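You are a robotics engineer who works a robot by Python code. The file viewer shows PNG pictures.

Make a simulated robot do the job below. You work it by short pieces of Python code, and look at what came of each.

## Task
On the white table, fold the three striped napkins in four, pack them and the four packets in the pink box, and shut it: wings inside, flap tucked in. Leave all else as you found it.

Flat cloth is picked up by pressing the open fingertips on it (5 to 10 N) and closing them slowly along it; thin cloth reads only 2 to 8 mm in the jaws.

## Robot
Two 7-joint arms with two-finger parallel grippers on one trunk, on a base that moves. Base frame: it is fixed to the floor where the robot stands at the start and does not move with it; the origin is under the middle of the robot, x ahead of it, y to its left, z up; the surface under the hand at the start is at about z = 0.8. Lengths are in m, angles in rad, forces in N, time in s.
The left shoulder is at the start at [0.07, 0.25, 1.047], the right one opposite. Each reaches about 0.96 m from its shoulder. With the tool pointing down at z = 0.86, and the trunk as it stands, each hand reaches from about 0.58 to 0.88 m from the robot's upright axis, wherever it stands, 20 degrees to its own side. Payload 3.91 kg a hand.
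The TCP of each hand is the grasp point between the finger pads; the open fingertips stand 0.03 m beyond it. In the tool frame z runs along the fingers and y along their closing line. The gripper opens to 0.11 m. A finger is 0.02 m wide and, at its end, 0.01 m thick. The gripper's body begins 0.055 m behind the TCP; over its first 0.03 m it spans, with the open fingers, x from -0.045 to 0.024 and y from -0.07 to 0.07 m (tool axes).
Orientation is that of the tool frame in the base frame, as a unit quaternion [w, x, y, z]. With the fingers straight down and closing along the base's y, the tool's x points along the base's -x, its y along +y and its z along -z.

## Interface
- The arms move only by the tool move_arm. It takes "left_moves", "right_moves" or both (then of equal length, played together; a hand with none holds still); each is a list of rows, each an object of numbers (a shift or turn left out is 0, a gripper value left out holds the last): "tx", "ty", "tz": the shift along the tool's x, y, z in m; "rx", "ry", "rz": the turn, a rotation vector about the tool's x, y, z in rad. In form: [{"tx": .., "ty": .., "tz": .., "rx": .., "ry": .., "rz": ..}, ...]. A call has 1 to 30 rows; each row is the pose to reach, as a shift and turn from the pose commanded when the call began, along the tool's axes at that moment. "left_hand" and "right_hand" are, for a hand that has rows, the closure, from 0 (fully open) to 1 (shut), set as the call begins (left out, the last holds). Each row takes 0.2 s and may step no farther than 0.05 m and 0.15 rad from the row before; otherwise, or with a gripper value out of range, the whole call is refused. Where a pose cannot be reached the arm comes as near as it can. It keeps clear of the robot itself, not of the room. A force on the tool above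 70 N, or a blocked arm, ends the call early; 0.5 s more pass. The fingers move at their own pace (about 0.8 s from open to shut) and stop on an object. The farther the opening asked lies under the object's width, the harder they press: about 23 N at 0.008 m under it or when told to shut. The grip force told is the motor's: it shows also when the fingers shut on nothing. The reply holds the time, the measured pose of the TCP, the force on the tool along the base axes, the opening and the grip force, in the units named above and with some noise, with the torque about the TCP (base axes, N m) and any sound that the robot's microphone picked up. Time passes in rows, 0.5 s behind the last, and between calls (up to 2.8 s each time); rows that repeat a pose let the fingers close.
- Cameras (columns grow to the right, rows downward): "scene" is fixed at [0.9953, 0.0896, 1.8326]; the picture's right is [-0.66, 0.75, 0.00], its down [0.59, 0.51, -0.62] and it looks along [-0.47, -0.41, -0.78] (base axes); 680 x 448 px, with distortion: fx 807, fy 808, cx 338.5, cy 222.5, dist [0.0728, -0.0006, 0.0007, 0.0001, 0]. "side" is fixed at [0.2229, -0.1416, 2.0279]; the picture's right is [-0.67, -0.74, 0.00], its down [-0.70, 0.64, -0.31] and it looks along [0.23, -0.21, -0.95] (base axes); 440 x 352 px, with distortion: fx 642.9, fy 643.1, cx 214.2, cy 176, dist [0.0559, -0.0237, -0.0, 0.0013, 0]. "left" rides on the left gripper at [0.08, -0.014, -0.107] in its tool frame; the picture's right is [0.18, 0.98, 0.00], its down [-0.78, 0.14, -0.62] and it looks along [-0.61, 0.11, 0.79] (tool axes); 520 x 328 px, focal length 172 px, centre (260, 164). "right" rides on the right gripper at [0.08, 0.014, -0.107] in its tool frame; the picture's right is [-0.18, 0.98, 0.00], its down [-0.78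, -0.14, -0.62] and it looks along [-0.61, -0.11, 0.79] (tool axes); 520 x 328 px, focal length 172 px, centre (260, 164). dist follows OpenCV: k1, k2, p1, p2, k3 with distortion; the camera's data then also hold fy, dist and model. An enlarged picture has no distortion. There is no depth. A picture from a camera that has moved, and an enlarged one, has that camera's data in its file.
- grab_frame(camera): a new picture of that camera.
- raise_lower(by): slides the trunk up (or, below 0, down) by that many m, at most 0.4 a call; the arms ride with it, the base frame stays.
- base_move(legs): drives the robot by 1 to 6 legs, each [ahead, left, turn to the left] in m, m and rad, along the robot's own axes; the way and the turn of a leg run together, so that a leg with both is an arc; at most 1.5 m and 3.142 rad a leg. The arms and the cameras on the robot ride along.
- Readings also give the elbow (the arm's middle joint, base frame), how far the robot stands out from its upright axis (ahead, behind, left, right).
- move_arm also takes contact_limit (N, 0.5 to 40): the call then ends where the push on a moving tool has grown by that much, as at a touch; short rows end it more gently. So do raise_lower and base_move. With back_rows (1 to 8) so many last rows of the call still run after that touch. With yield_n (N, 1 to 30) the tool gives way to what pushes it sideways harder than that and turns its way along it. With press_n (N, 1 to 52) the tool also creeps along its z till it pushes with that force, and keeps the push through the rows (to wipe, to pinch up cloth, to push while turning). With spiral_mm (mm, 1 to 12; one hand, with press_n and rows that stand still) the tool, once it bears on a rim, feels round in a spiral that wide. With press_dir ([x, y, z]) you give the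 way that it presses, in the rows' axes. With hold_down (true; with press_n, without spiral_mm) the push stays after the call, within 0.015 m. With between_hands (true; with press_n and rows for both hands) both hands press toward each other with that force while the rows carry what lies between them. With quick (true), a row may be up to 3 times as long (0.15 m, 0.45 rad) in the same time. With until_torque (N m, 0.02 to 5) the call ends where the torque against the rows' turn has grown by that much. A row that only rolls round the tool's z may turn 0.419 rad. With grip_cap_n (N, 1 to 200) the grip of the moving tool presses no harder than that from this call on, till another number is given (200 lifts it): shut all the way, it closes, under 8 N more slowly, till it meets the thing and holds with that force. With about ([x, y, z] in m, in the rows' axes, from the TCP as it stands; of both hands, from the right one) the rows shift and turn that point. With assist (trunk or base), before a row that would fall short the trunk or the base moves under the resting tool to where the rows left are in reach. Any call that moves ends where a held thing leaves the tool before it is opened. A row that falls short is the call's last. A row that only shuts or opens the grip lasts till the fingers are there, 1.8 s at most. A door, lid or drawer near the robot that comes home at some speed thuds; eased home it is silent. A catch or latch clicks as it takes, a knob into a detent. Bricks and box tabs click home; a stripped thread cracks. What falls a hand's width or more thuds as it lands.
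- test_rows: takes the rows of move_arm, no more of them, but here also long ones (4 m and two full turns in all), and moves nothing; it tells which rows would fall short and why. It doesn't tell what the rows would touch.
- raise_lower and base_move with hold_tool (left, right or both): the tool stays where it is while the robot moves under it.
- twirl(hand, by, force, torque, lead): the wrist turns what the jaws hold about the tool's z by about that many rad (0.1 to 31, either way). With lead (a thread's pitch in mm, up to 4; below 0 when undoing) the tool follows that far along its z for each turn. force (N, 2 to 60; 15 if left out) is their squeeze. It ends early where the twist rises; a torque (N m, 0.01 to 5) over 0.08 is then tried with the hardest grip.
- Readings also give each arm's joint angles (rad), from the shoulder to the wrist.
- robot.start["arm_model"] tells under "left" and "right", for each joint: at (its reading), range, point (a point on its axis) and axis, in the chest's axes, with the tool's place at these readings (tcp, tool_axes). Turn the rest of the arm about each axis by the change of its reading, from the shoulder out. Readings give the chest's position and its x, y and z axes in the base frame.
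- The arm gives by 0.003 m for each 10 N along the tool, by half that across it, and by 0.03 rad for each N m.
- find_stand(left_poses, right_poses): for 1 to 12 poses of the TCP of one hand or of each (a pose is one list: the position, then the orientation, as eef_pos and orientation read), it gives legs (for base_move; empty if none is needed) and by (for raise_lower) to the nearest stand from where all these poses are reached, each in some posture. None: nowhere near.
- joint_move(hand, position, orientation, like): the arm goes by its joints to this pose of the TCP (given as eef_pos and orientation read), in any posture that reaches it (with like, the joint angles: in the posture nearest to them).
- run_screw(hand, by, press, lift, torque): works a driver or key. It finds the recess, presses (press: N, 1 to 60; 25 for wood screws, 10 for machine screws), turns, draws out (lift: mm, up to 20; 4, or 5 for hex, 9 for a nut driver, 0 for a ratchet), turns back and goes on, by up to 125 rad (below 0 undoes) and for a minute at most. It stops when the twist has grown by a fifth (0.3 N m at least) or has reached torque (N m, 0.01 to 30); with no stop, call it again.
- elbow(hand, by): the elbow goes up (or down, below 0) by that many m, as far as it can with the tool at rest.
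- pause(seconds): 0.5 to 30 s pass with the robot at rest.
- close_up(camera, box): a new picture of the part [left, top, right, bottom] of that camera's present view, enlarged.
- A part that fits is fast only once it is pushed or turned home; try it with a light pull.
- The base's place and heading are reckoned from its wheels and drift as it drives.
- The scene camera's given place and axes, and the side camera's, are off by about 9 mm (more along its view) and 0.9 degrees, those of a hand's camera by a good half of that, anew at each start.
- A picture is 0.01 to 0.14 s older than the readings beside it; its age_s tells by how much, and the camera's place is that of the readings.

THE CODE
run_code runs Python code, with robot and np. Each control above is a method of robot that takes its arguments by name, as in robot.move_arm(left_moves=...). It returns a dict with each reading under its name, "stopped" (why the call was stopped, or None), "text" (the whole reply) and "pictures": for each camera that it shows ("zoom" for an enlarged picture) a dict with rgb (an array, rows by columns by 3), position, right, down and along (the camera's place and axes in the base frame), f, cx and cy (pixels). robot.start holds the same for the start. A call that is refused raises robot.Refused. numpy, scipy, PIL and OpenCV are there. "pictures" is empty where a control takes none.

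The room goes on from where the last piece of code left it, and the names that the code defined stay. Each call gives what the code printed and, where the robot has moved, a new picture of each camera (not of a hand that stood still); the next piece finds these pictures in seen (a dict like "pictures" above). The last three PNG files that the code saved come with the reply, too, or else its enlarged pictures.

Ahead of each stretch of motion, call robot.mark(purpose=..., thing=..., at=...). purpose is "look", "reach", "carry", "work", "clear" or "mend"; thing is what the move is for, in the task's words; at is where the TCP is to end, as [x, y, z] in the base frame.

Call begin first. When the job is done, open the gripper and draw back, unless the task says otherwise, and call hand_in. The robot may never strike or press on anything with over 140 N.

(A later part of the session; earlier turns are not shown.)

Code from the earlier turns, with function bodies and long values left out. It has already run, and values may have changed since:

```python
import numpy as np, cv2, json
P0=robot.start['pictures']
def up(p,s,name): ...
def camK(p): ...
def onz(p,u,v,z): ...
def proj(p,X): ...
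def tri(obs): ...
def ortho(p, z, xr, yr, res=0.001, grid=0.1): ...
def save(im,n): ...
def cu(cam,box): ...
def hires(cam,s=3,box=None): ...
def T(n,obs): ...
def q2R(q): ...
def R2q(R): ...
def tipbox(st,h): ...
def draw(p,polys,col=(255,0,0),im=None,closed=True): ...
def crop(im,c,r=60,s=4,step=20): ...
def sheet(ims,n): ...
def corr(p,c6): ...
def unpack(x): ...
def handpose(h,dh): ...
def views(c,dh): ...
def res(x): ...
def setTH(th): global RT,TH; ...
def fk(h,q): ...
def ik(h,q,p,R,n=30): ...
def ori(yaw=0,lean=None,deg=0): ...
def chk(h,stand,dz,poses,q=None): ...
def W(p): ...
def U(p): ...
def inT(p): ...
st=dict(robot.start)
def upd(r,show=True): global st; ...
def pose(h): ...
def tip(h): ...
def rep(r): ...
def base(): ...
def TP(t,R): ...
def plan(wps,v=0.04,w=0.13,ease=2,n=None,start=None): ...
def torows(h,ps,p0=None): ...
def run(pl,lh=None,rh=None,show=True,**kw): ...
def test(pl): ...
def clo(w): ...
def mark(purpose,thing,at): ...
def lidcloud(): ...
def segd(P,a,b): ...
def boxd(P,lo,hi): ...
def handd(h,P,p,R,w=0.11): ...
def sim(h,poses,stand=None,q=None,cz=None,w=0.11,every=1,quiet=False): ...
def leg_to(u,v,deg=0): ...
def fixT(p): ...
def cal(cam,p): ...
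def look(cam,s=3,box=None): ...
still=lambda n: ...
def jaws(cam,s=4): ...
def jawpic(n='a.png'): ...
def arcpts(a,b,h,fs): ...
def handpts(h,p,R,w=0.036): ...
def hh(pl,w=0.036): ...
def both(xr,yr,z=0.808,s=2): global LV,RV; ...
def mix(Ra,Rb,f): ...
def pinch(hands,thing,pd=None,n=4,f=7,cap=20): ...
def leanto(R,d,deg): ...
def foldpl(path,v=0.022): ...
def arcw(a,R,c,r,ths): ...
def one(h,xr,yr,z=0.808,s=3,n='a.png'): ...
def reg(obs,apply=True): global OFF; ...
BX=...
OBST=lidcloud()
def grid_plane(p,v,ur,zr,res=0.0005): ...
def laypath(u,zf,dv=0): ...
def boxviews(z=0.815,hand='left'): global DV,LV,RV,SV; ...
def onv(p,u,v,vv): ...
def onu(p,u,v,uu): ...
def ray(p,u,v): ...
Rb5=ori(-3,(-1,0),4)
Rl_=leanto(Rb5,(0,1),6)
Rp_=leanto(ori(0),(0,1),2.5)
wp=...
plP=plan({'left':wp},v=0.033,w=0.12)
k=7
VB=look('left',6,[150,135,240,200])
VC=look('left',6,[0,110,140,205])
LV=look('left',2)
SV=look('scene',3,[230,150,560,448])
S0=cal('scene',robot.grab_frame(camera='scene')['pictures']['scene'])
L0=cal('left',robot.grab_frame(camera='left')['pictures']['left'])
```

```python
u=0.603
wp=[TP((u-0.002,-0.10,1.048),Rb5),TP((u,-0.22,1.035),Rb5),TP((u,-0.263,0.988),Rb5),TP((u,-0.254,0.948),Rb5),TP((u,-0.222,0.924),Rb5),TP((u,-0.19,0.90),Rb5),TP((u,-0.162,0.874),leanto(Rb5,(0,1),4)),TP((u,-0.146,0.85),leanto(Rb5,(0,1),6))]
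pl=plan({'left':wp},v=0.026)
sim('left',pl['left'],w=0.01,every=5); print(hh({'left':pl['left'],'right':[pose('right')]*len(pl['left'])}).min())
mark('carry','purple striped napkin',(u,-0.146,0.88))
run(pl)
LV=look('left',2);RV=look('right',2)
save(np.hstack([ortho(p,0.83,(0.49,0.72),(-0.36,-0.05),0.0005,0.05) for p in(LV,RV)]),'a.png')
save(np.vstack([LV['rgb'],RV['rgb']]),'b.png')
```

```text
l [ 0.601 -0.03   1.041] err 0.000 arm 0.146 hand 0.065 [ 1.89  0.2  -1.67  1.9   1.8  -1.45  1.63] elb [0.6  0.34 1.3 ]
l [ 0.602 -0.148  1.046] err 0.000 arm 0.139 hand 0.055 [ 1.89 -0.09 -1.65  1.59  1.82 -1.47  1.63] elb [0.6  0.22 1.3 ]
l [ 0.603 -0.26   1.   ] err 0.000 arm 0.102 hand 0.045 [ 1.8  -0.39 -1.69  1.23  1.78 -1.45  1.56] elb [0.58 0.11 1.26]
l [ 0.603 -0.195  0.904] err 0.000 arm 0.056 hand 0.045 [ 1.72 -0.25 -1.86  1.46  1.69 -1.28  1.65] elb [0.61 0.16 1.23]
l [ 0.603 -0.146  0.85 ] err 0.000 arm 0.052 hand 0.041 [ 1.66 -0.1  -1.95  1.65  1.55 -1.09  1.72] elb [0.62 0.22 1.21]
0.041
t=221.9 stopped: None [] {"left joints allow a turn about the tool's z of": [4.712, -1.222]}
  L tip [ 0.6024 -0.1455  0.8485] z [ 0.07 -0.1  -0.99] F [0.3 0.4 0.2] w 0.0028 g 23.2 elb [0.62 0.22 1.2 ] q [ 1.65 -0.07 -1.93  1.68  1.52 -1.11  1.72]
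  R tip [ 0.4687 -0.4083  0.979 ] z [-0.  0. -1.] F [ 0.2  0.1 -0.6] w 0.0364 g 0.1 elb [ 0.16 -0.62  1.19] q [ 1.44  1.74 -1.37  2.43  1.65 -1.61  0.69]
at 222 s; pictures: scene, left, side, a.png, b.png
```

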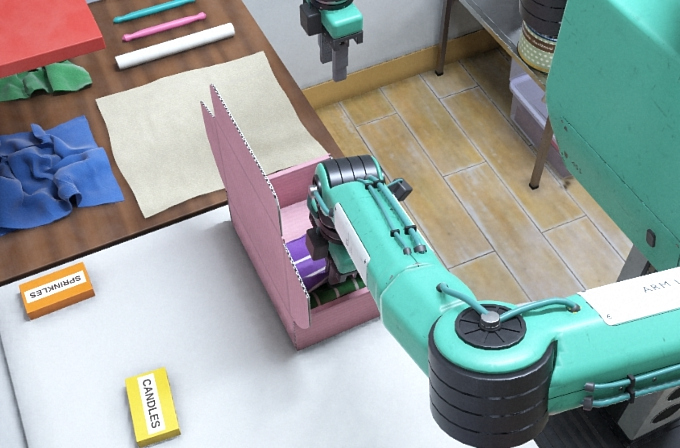

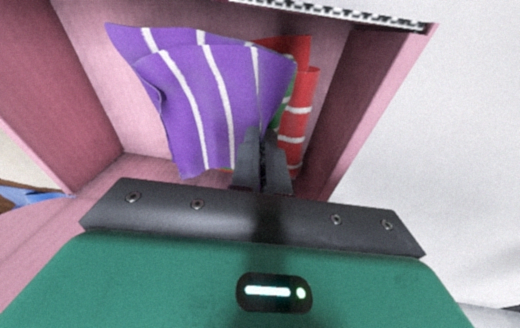

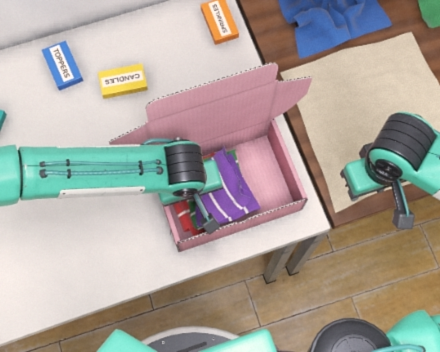

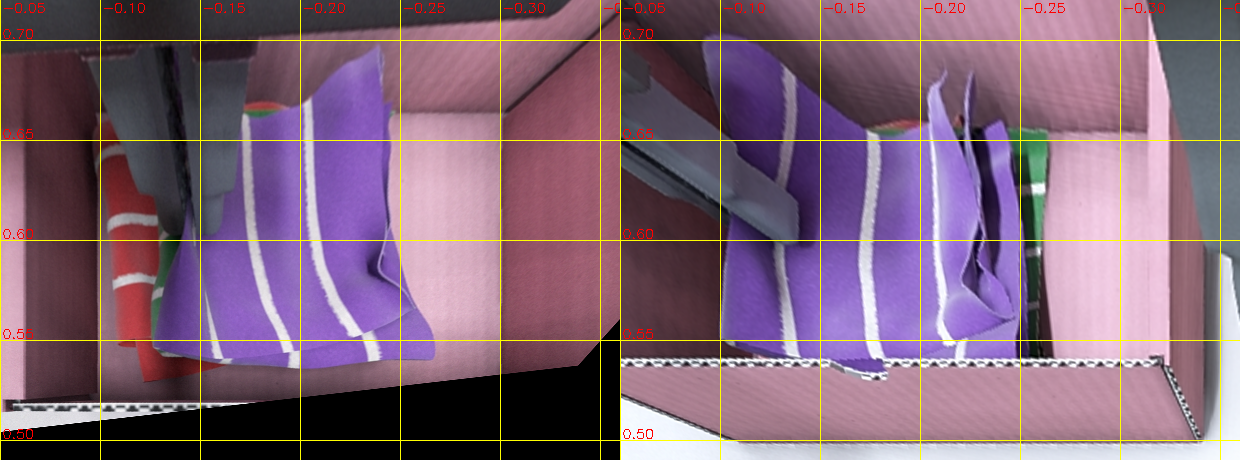

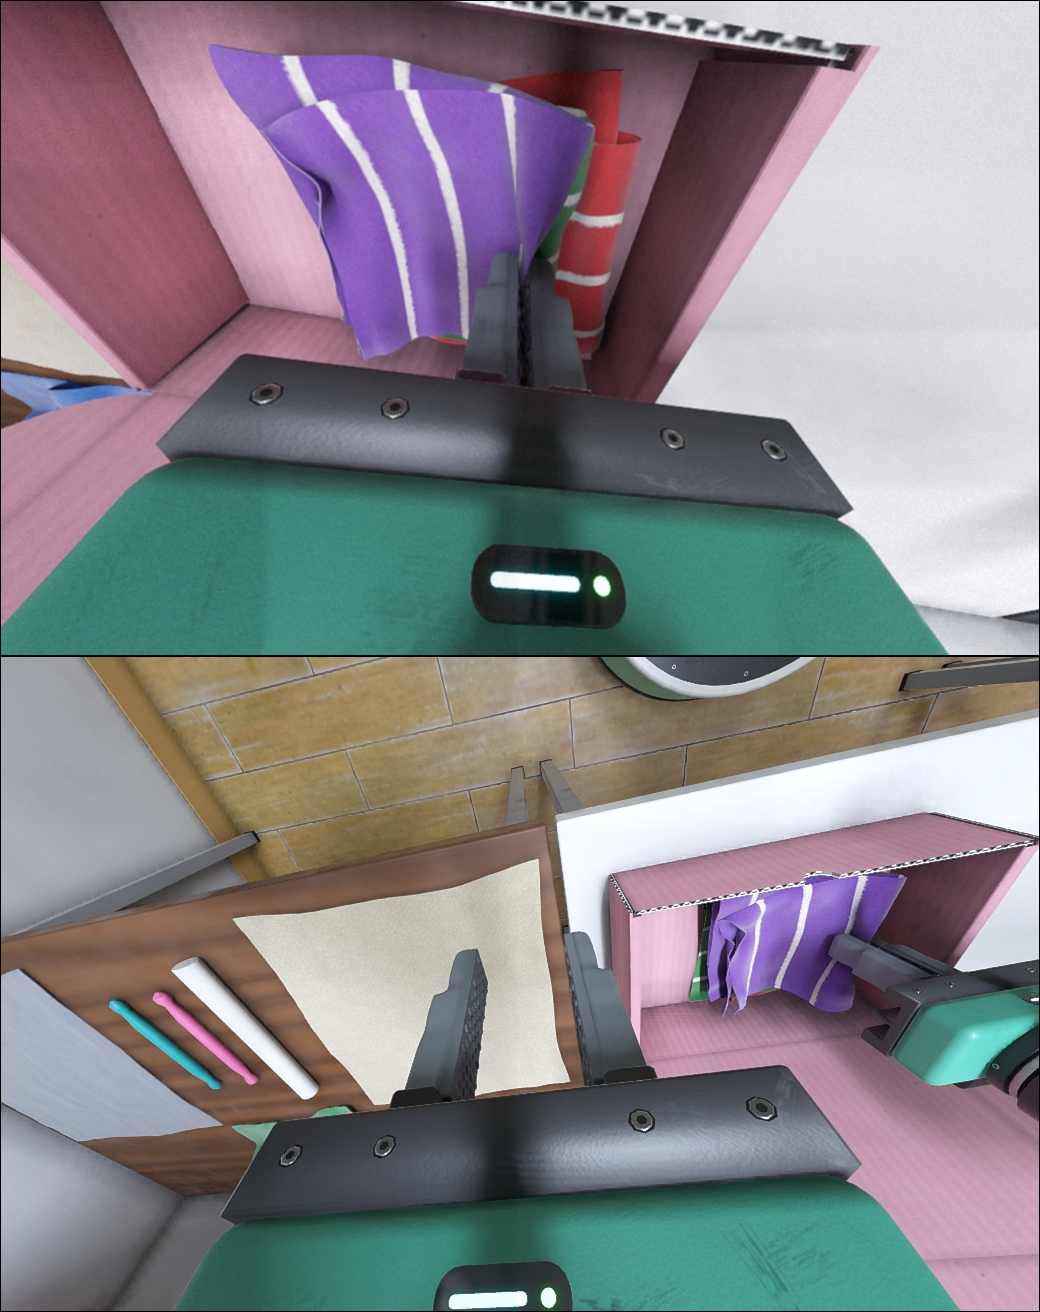

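```python
run(plan({'left':[TP((0.603,-0.140,0.835),Rl_)]},v=0.02,ease=1),show=False)
mark('clear','purple striped napkin',(0.60,-0.125,0.955))
upd(robot.move_arm(left_moves=still(2),left_hand=float(clo(0.028)),grip_cap_n=200))
print(BX)
print({k:v for k,v in st.items() if k not in('pictures','text')})
RB=ori(-34)
wp=[TP((0.602,-0.138,0.87),Rl_),TP((0.60,-0.12,0.93),Rb5),TP((0.598,-0.02,0.955),Rb5),TP((0.68,0.13,0.95),ori(-15)),TP((0.86,0.21,0.91),RB),TP((0.9155,0.2185,0.865),RB)]
pl=plan({'left':wp},v=0.045)
print(len(pl['left'])); sim('left',pl['left']+[TP((0.9155,0.2185,0.808),RB)],w=0.11,every=2); test(pl)
LV=look('left',2); save(LV['rgb'],'a.png')
```

```text
t=223.5 stopped: None [] {'left_mean force': [0.46, 0.21, 0.32], 'right_mean force': [0.19, 0.05, -0.61], "left joints allow a turn about the tool's z of": [4.712, -1.222]}
  L tip [ 0.6037 -0.1392  0.8354] z [ 0.07 -0.11 -0.99] F [0.5 0.2 0.5] w 0.028 g 0.1 elb [0.62 0.23 1.19] q [ 1.63 -0.06 -1.95  1.68  1.49 -1.1   1.73]
  R tip [ 0.4688 -0.4081  0.9791] z [-0.  0. -1.] F [-0.1 -0.  -0.6] w 0.0364 g 0.2 elb [ 0.16 -0.62  1.19] q [ 1.44  1.74 -1.37  2.43  1.65 -1.61  0.69]
{'FLt': (0.5184, -0.079, 0.8808), 'FLb': (0.5187, -0.0787, 0.803), 'BLt': (0.6917, -0.0787, 0.881), 'BRt': (0.6917, -0.335, 0.881), 'FRt': (0.5181, -0.3351, 0.8808), 'FRb': (0.5182, -0.3345, 0.803)}
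{'stopped': None, 'time_s': 223.5, 'left_eef_pos': [0.5216, -0.3486, 0.8652], 'left_orientation': [0.026, 0.21, 0.976, -0.058], 'left_force': [0.5, 0.0, 0.5], 'left_wrist_torque': [0.01, 0.08, 0.0], 'left_gripper_width': 0.028, 'left_gripper_force': 0.1, 'left_joint angles': [1.632, -0.058, -1.946, 1.684, 1.491, -1.096, 1.733], 'left_elbow': [0.676, -0.0179, 1.1931], 'right_eef_pos': [0.2987, -0.5535, 1.0091], 'right_orientation': [-0.001, 0.192, 0.981, 0.002], 'right_force': [-0.1, 0.0, -0.6], 'right_wrist_torque': [0.01, -0.03, 0.0], 'right_gripper_width': 0.0364, 'right_gripper_force': 0.2, 'right_joint angles': [1.445, 1.745, -1.367, 2.428, 1.648, -1.607, 0.686], 'right_elbow': [-0.0619, -0.64, 1.1869], 'trunk travel left (down, up)': [-0.611, 0.329], 'robot x, y, heading': [0.1649, -0.0245, -0.388], 'stands out': [0.53, 0.29, 0.31, 0.72], 'chest position': [0.166, -0.0368, 1.1758], 'chest axes': [[0.9256, -0.3786, -0.0028], [0.3786, 0.9256, 0.0022], [0.0017, -0.0031, 1.0]], 'arm_model': {'left': {'at': [1.6921, 0.16912, -1.46136, 1.70414, 1.70239, -1.6818, 1.55509], 'range': [[-1.15192, 2.96706], [-0.40143, 2.56563], [-2.56563, 2.56563], [0.03491, 2.51327], [-2.86234, 2.86234], [-2.00713, 2.00713], [-3.00197, 3.00197]], 'point': [[0.0665, 0.1764, 0.0002], [0.0665, 0.252, 0.0001], [0.1839, 0.2722, 0.0147], [0.4608, 0.2998, 0.0516], [0.4831, 0.183, 0.0678], [0.4884, -0.0669, 0.0964], [0.4888, -0.0671, 0.0414]], 'axis': [[0.0, -1.0, 0.0019], [-0.1243, 0.0019, 0.9922], [-0.9781, -0.1685, -0.1222], [0.1418, -0.1096, -0.9838], [-0.0209, 0.9933, -0.1137], [-0.9997, -0.022, -0.0083], [-0.0083, 0.0028, 1.0]], 'slides': [False, False, False, False, False, False, False], 'tcp': [0.4899, -0.0675, -0.0936], 'tool_axes': [[-0.9999, -0.0062, -0.0083], [-0.0062, 1.0, -0.0029], [0.0083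, -0.0028, -1.0]]}, 'right': {'at': [2.45446, 1.46817, -2.20208, 2.0382, 1.75702, -1.76069, 0.55065], 'range': [[-1.15192, 2.96706], [-0.40143, 2.56563], [-2.56563, 2.56563], [0.03491, 2.51327], [-2.86234, 2.86234], [-2.00713, 2.00713], [-3.00197, 3.00197]], 'point': [[0.0665, -0.1724, 0.0009], [0.0665, -0.248, 0.001], [0.0743, -0.3673, 0.0108], [0.1117, -0.6441, 0.0386], [0.2201, -0.5993, 0.0643], [0.4295, -0.4679, 0.1112], [0.4294, -0.4681, 0.0562]], 'axis': [[0.0, -1.0, 0.0019], [0.7752, -0.0012, -0.6317], [0.0648, -0.9946, 0.0814], [-0.255, 0.0624, 0.9649], [0.8321, 0.5224, 0.1862], [0.5311, -0.8473, 0.0033], [-0.0005, -0.0043, -1.0]], 'slides': [False, False, False, False, False, False, False], 'tcp': [0.4294, -0.4687, -0.0788], 'tool_axes': [[-1.0, -0.0093, 0.0005], [-0.0093, 0.9999, -0.0043], [-0.0005, -0.0043, -1.0]]}}, "left joints allow a turn about the tool's z of": [4.712, -1.222], "right joints allow a turn about the tool's z of": [2.269, -3.665], 'left_mean force': [0.46, 0.21, 0.32], 'right_mean force': [0.19, 0.05, -0.61], 'left_still pressing with': 3, 'right_still pressing with': 4}
17
l [ 0.603 -0.139  0.85 ] err 0.000 arm 0.052 hand 0.000 [ 1.64 -0.07 -1.93  1.67  1.52 -1.12  1.72] elb [0.62 0.23 1.2 ]
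l [ 0.6   -0.126  0.921] err 0.000 arm 0.062 hand 0.039 [ 1.76 -0.06 -1.84  1.7   1.66 -1.26  1.69] elb [0.62 0.23 1.25]
l [ 0.598 -0.047  0.953] err 0.000 arm 0.084 hand 0.053 [ 1.83  0.12 -1.83  1.89  1.69 -1.29  1.69] elb [0.62 0.31 1.27]
l [0.612 0.037 0.954] err 0.000 arm 0.121 hand 0.056 [ 1.84  0.34 -1.86  2.01  1.68 -1.29  1.51] elb [0.6  0.39 1.27]
l [0.66  0.109 0.951] err 0.000 arm 0.157 hand 0.063 [ 1.83  0.52 -1.89  1.96  1.7  -1.31  1.18] elb [0.58 0.46 1.26]
l [0.728 0.162 0.944] err 0.000 arm 0.190 hand 0.116 [ 1.8   0.59 -1.9   1.79  1.72 -1.34  0.8 ] elb [0.57 0.48 1.25]
l [0.806 0.195 0.927] err 0.000 arm 0.230 hand 0.177 [ 1.74  0.56 -1.9   1.52  1.73 -1.34  0.44] elb [0.58 0.47 1.23]
l [0.884 0.215 0.895] err 0.000 arm 0.273 hand 0.235 [ 1.64  0.45 -1.89  1.18  1.75 -1.34  0.12] elb [0.6  0.43 1.2 ]
l [0.916 0.218 0.865] err 0.000 arm 0.285 hand 0.257 [ 1.58  0.38 -1.89  0.99  1.75 -1.32  0.01] elb [0.61 0.41 1.17]
l [0.916 0.218 0.808] err 0.000 arm 0.275 hand 0.257 [ 1.5   0.35 -1.9   0.93  1.73 -1.25 -0.01] elb [0.61 0.4  1.14]
17 rows; every row is in reach
at 224 s; pictures: scene, left, side, a.png
```

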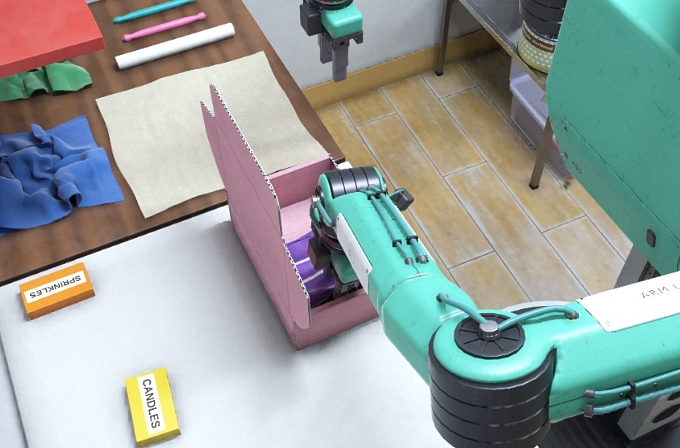

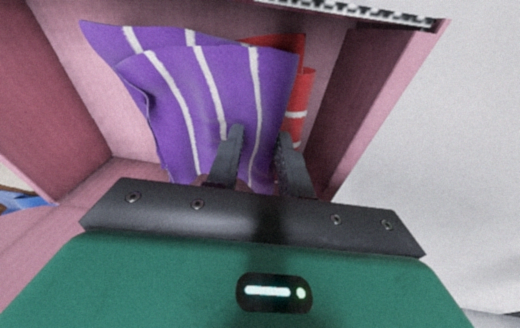

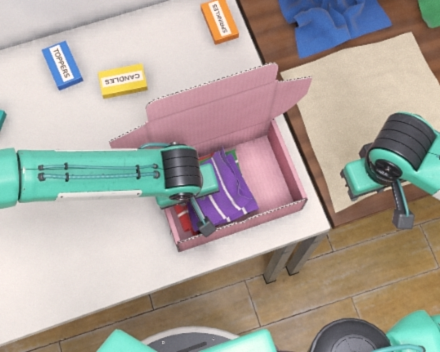

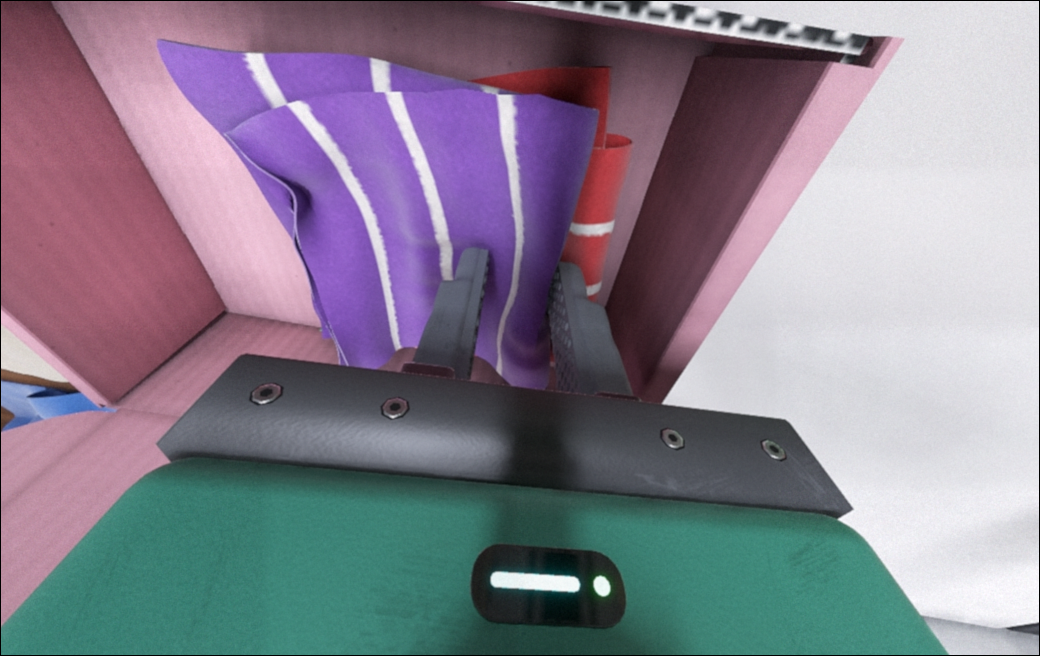

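```python
run({'left':pl['left'][:4]},show=False)
VS=look('left',2)
mark('reach','balloons packet',(0.9155,0.2185,0.895))
run(plan({'left':wp[2:]},v=0.045),lh=0)
p=look('left',3)
o=ortho(p,0.822,(0.82,1.02),(0.12,0.32),0.0003,0.05); save(np.hstack([o,cv2.resize(p['rgb'],None,fx=o.shape[0]/984,fy=o.shape[0]/984,interpolation=cv2.INTER_AREA)[:o.shape[0]]]),'a.png')
DV=look('side',4,[130,110,320,270]);RV=look('right',4,[290,70,520,230]); save(np.hstack([DV['rgb'],RV['rgb']]),'b.png'); save(VS['rgb'],'c.png')
```

```text
t=228.1 stopped: None [] {"left joints allow a turn about the tool's z of": [2.967, -2.967]}
  L tip [0.9158 0.2184 0.8673] z [ 0.    0.01 -1.  ] F [-0.3  0.3  0.5] w 0.11 g 0.0 elb [0.6  0.41 1.18] q [ 1.59  0.39 -1.88  1.01  1.74 -1.32  0.02]
  R tip [ 0.4691 -0.4078  0.9792] z [-0.  0. -1.] F [-0.1  0.3 -0.5] w 0.0364 g 0.1 elb [ 0.16 -0.62  1.19] q [ 1.44  1.75 -1.37  2.43  1.65 -1.6   0.68]
at 228 s; pictures: scene, left, side, a.png, b.png, c.png
```

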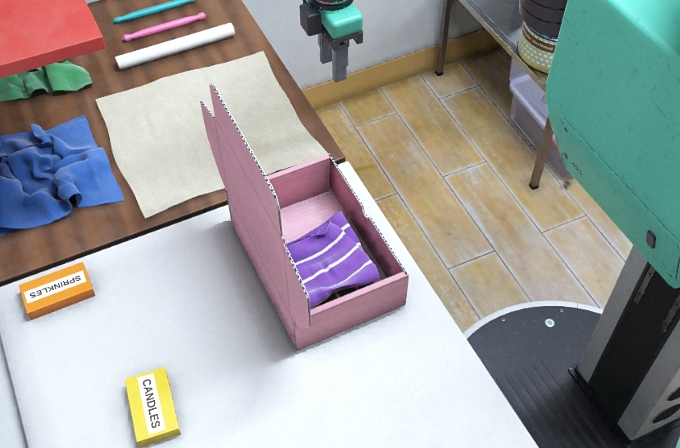

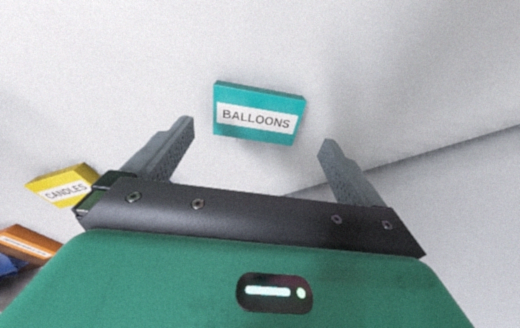

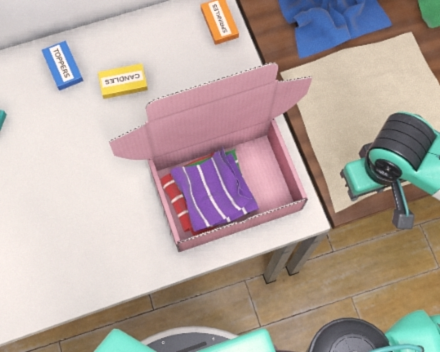

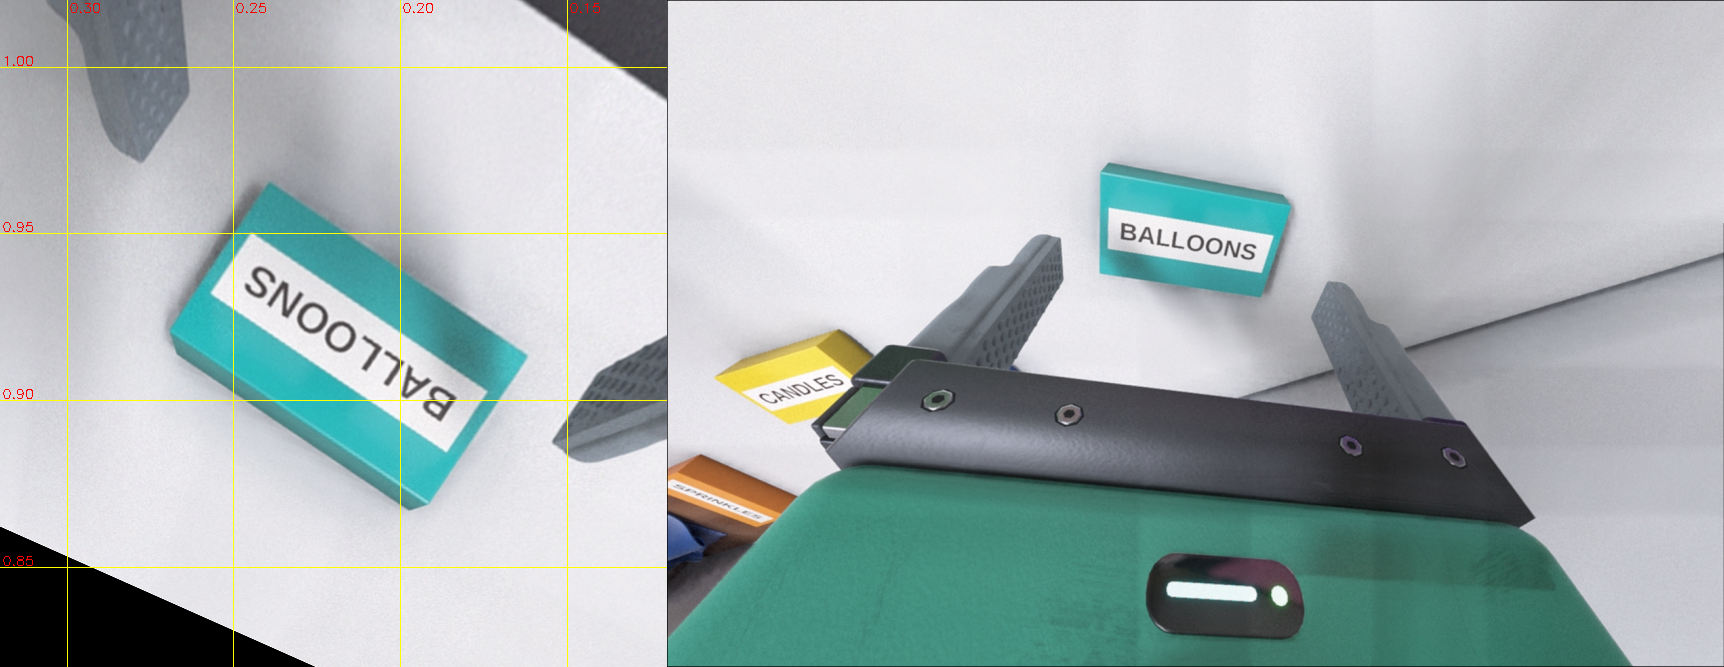

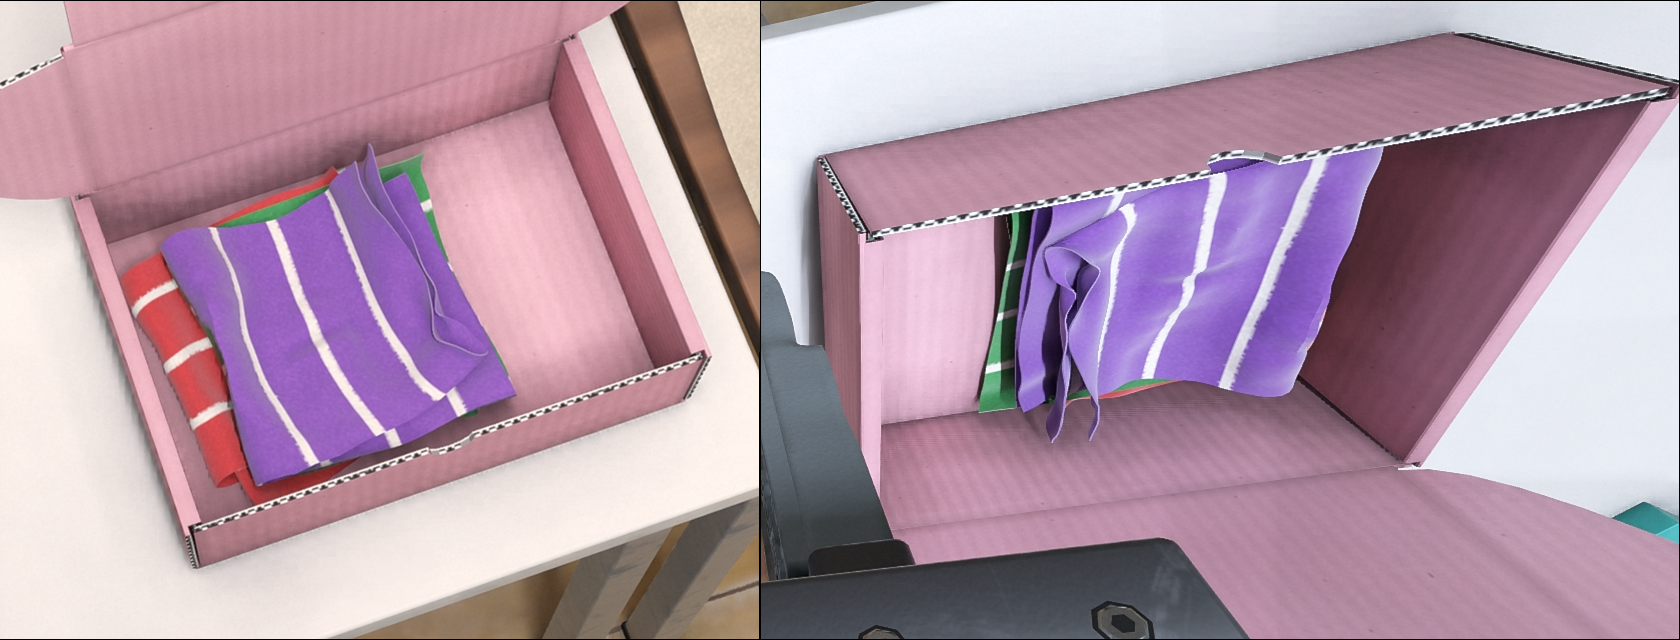

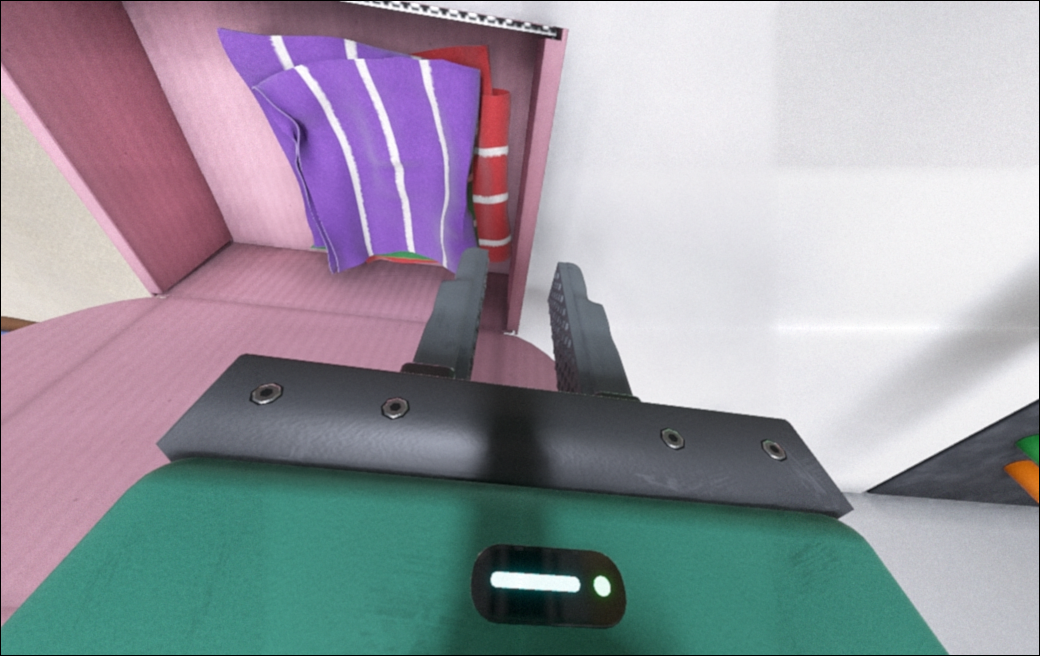

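```python
RB=ori(-33.7)
run(plan({'left':[TP((0.9168,0.2158,0.835),RB),TP((0.9168,0.2158,0.8075),RB)]},v=0.03),show=False)
mark('work','balloons packet',(0.9168,0.2158,0.8375))
r=upd(robot.move_arm(left_moves=still(1),left_hand=1,grip_cap_n=8))
LV=look('left',2); save(LV['rgb'],'a.png')
sheet_=[P0[k]['rgb'] for k in P0]; print({k:P0[k]['rgb'].shape for k in P0})
save(cv2.resize(np.hstack([P0['left']['rgb'],P0['right']['rgb']]),None,fx=1.8,fy=1.8,interpolation=cv2.INTER_CUBIC),'b.png')
```

```text
t=231.2 stopped: None [] {'left_mean force': [0.05, 0.43, 0.5], 'right_mean force': [-0.08, 0.22, -0.55], "left joints allow a turn about the tool's z of": [2.967, -2.967]}
  L tip [0.917  0.2159 0.8077] z [-0.  0. -1.] F [-0.4  0.4  0.2] w 0.0936 g 6.4 elb [0.61 0.39 1.14] q [ 1.5   0.36 -1.9   0.94  1.73 -1.25 -0.  ]
  R tip [ 0.4693 -0.408   0.9792] z [-0.  0. -1.] F [-0.1  0.3 -0.3] w 0.0364 g 0.2 elb [ 0.16 -0.62  1.19] q [ 1.44  1.75 -1.37  2.43  1.65 -1.61  0.68]
{'scene': (448, 680, 3), 'right': (328, 520, 3), 'left': (328, 520, 3), 'side': (352, 440, 3)}
at 231 s; pictures: scene, left, side, a.png, b.png
```

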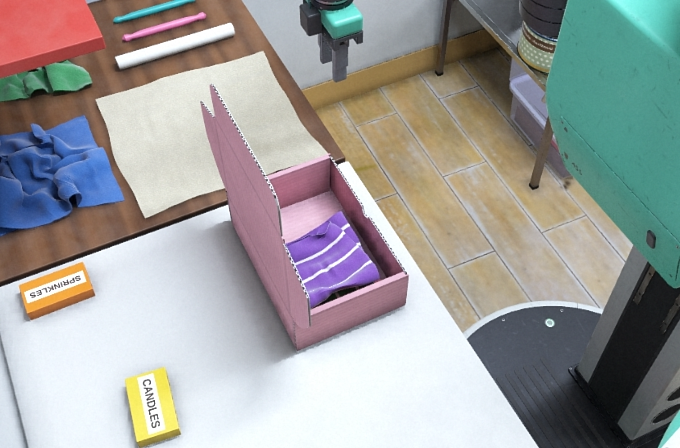

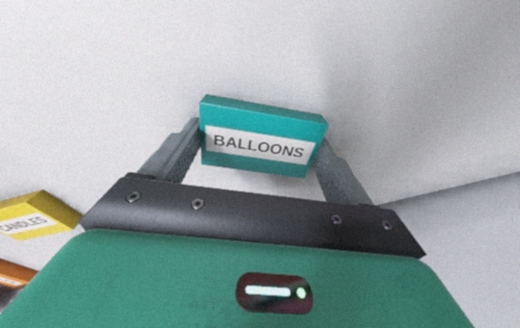

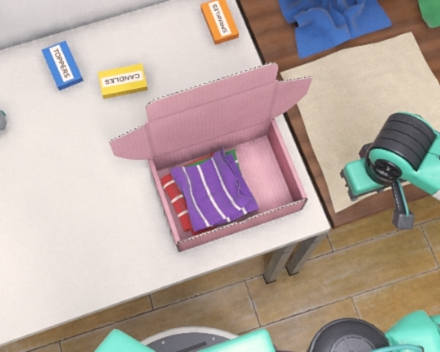

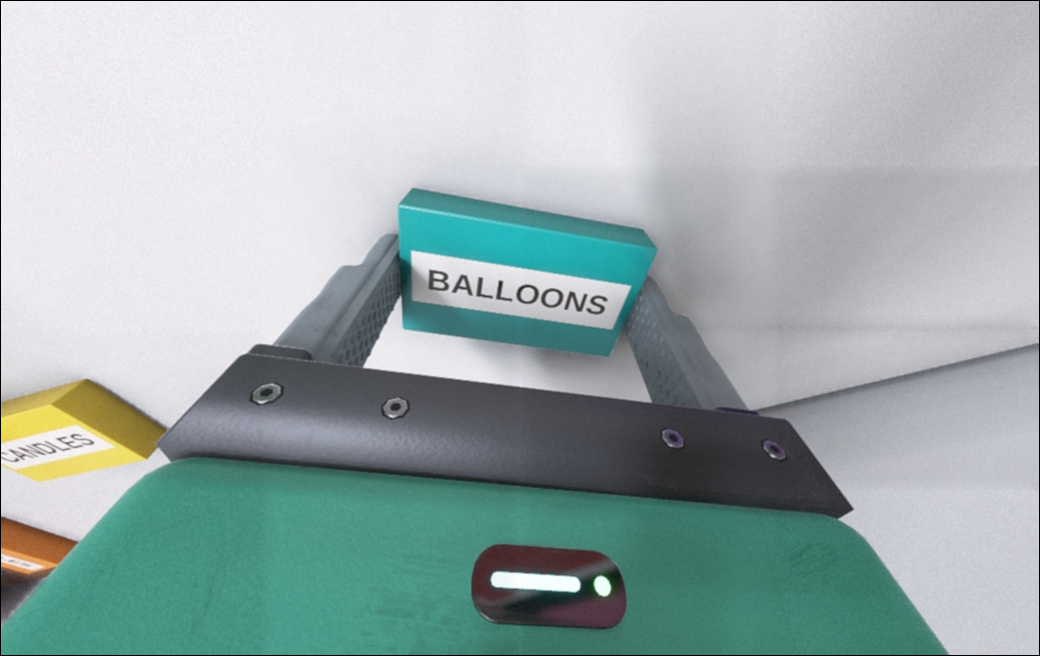

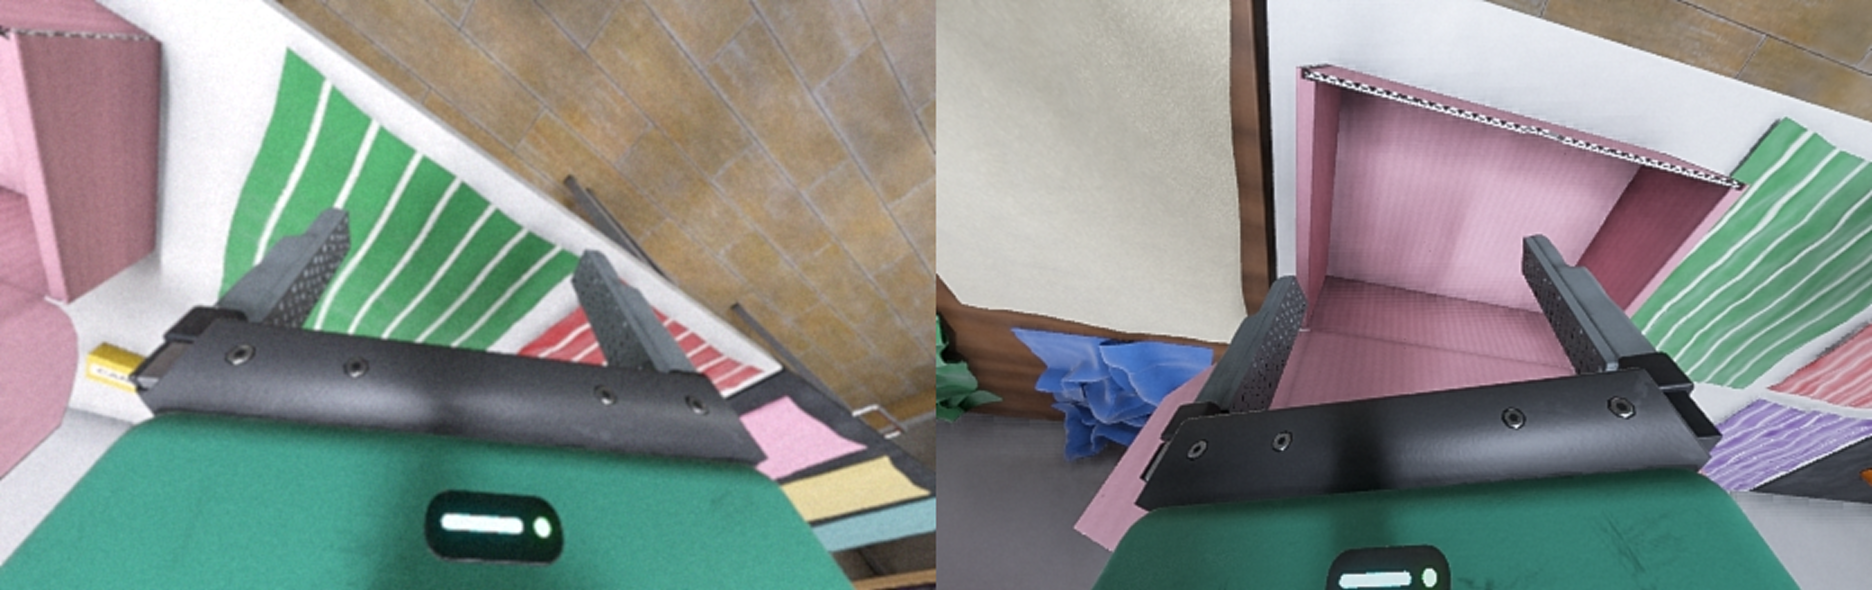

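```python
for z in (0.9,1.0,1.1,1.2,1.3,1.4):
    print(z,[onz(S0,*c,z).round(3) for c in [(105,39),(80,0),(0,62)]], onz(S0,102,52,z-0.02).round(3))
D0=cal('side',robot.grab_frame(camera='side')['pictures']['side'])
for z in (0.9,1.0,1.1,1.2,1.3,1.4): print(z,proj(D0,onz(S0,105,39,z)).round(0))
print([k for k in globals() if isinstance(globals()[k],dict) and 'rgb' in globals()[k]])
SV=look('scene',4,[0,0,200,170]); LV=look('left',4,[0,130,200,328]); save(np.hstack([SV['rgb'],LV['rgb'][:680]]),'a.png')
```

```text
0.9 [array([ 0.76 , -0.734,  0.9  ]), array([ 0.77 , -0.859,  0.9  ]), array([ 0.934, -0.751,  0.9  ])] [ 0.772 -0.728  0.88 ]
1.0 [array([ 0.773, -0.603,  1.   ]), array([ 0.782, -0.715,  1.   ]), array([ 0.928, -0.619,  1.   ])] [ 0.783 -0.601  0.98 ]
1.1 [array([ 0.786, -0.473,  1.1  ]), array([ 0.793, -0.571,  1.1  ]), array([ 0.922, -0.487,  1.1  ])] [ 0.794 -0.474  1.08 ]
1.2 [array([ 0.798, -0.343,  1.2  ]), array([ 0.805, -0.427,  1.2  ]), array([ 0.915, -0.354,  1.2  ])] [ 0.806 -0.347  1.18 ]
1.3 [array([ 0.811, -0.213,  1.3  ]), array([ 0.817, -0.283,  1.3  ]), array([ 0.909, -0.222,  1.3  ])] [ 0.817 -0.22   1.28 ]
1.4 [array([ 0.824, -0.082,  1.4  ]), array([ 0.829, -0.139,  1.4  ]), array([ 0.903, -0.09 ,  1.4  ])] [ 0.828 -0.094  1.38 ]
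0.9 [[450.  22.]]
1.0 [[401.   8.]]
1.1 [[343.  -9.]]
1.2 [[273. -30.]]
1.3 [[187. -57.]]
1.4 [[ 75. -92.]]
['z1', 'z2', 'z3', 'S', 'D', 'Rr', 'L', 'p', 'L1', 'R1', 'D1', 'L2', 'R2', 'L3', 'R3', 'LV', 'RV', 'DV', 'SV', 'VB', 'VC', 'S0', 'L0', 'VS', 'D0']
at 231 s; pictures: a.png
```

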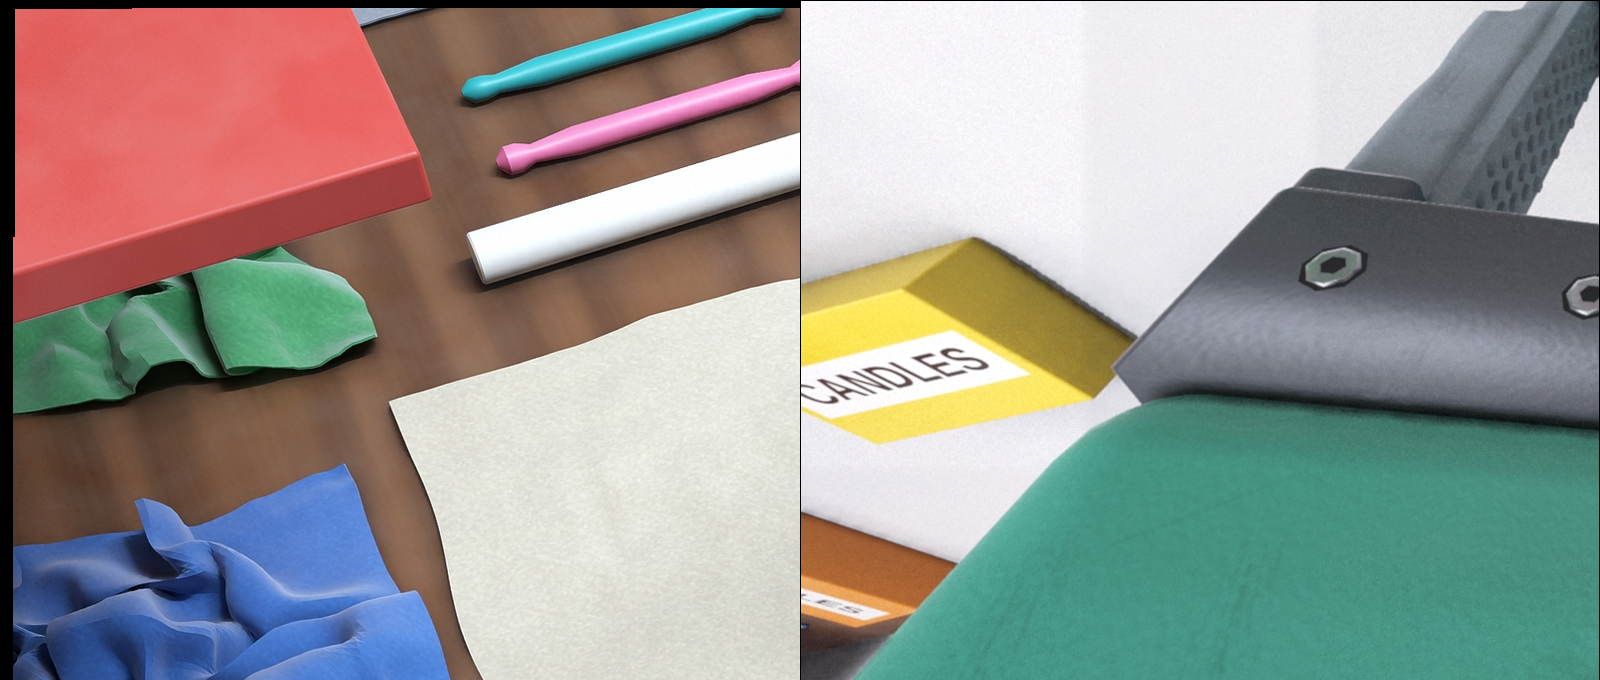

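```python
print('rack legs',onz(S0,440,75,0).round(2),onz(S0,533,188,0).round(2),'wall foot',onz(S0,310,110,0).round(2),onz(S0,430,62,0).round(2))
SV=look('scene',3,[380,0,680,330]); save(SV['rgb'],'a.png')
def shelf(z):
    c=onz(S0,104,38,z); return np.array([(uu,vv,zz) for uu in np.linspace(c[0]-0.01,1.06,12) for vv in np.linspace(c[1]+0.01,c[1]-0.5,24) for zz in (z,z-0.022)])
SH=np.vstack([shelf(z) for z in (1.07,1.1,1.13,1.16,1.2,1.25,1.3,1.35)])
LID=OBST.copy()
q0=np.array(st['left_joint angles'])
for stand in [(0.28,0.0,-25),(0.30,-0.03,-10),(0.27,-0.05,-20)]:
  for R in [ori(0,(-1,0),10),ori(-90,(0,1),20),ori(0,(-1,0),20)]:
    print(stand)
    for O in (LID,SH):
        OBST=O; sim('left',[TP((0.95,0.0,0.86),R),TP((0.969,-0.322,0.85),R),TP((0.969,-0.322,0.808),R)],stand=stand,w=0.08,every=9,quiet=True) 
        qq=sim('left',[TP((0.95,0.0,0.86),R)],stand=stand,quiet=True); sim('left',[TP((0.969,-0.322,0.83),R)],stand=stand,q=qq,w=0.08)
OBST=LID
```

```text
rack legs [-0.3  -1.24  0.  ] [-0.3  -0.69  0.  ] wall foot [ 0.15 -1.28  0.  ] [-0.3  -1.31  0.  ]
(0.28, 0.0, -25)
l [ 0.969 -0.322  0.83 ] err 0.000 arm 0.091 hand 0.136 [ 1.52  0.01 -1.91  0.87  1.58 -1.23  1.33] elb [0.81 0.01 1.15]
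l [ 0.969 -0.322  0.83 ] err 0.000 arm 0.064 hand 0.060 [ 1.52  0.01 -1.91  0.87  1.58 -1.23  1.33] elb [0.81 0.01 1.15]
(0.28, 0.0, -25)
l [ 0.969 -0.322  0.83 ] err 0.000 arm 0.128 hand 0.208 [ 1.46  0.21 -1.78  1.01  1.73 -0.99 -0.38] elb [0.83 0.09 1.13]
l [ 0.969 -0.322  0.83 ] err 0.000 arm 0.119 hand 0.115 [ 1.46  0.21 -1.78  1.01  1.73 -0.99 -0.38] elb [0.83 0.09 1.13]
(0.28, 0.0, -25)
l [ 0.969 -0.322  0.83 ] err 0.000 arm 0.096 hand 0.115 [ 1.52  0.04 -1.93  1.01  1.36 -1.21  1.52] elb [0.81 0.02 1.15]
l [ 0.969 -0.322  0.83 ] err 0.000 arm 0.073 hand 0.069 [ 1.52  0.04 -1.93  1.01  1.36 -1.21  1.52] elb [0.81 0.02 1.15]
(0.3, -0.03, -10)
l [ 0.969 -0.322  0.83 ] err 0.000 arm 0.047 hand 0.136 [ 1.47 -0.33 -1.89  0.62  1.58 -1.26  1.16] elb [ 0.75 -0.01  1.13]
l [ 0.969 -0.322  0.83 ] err 0.000 arm 0.064 hand 0.060 [ 1.47 -0.33 -1.89  0.62  1.58 -1.26  1.16] elb [ 0.75 -0.01  1.13]
(0.3, -0.03, -10)
l [ 0.969 -0.322  0.83 ] err 0.000 arm 0.096 hand 0.208 [ 1.42 -0.12 -1.74  0.79  1.75 -1.05 -0.53] elb [0.79 0.07 1.11]
l [ 0.969 -0.322  0.83 ] err 0.000 arm 0.119 hand 0.115 [ 1.42 -0.12 -1.74  0.79  1.75 -1.05 -0.53] elb [0.79 0.07 1.11]
(0.3, -0.03, -10)
l [ 0.969 -0.322  0.83 ] err 0.000 arm 0.058 hand 0.115 [ 1.48 -0.28 -1.91  0.82  1.38 -1.2   1.38] elb [0.77 0.01 1.14]
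l [ 0.969 -0.322  0.83 ] err 0.000 arm 0.073 hand 0.069 [ 1.48 -0.28 -1.91  0.82  1.38 -1.2   1.38] elb [0.77 0.01 1.14]
(0.27, -0.05, -20)
l [ 0.969 -0.322  0.83 ] err 0.000 arm 0.076 hand 0.136 [ 1.52  0.01 -1.91  0.91  1.57 -1.22  1.29] elb [0.79 0.01 1.15]
l [ 0.969 -0.322  0.83 ] err 0.000 arm 0.064 hand 0.060 [ 1.52  0.01 -1.91  0.91  1.57 -1.22  1.29] elb [0.79 0.01 1.15]
(0.27, -0.05, -20)
l [ 0.969 -0.322  0.83 ] err 0.000 arm 0.111 hand 0.208 [ 1.45  0.19 -1.77  1.01  1.75 -1.01 -0.46] elb [0.81 0.08 1.13]
l [ 0.969 -0.322  0.83 ] err 0.000 arm 0.119 hand 0.115 [ 1.45  0.19 -1.77  1.01  1.75 -1.01 -0.46] elb [0.81 0.08 1.13]
(0.27, -0.05, -20)
l [ 0.969 -0.322  0.83 ] err 0.000 arm 0.085 hand 0.115 [ 1.53  0.03 -1.93  1.05  1.35 -1.19  1.48] elb [0.8  0.02 1.15]
l [ 0.969 -0.322  0.83 ] err 0.000 arm 0.073 hand 0.069 [ 1.53  0.03 -1.93  1.05  1.35 -1.19  1.48] elb [0.8  0.02 1.15]
at 231 s; pictures: a.png
```

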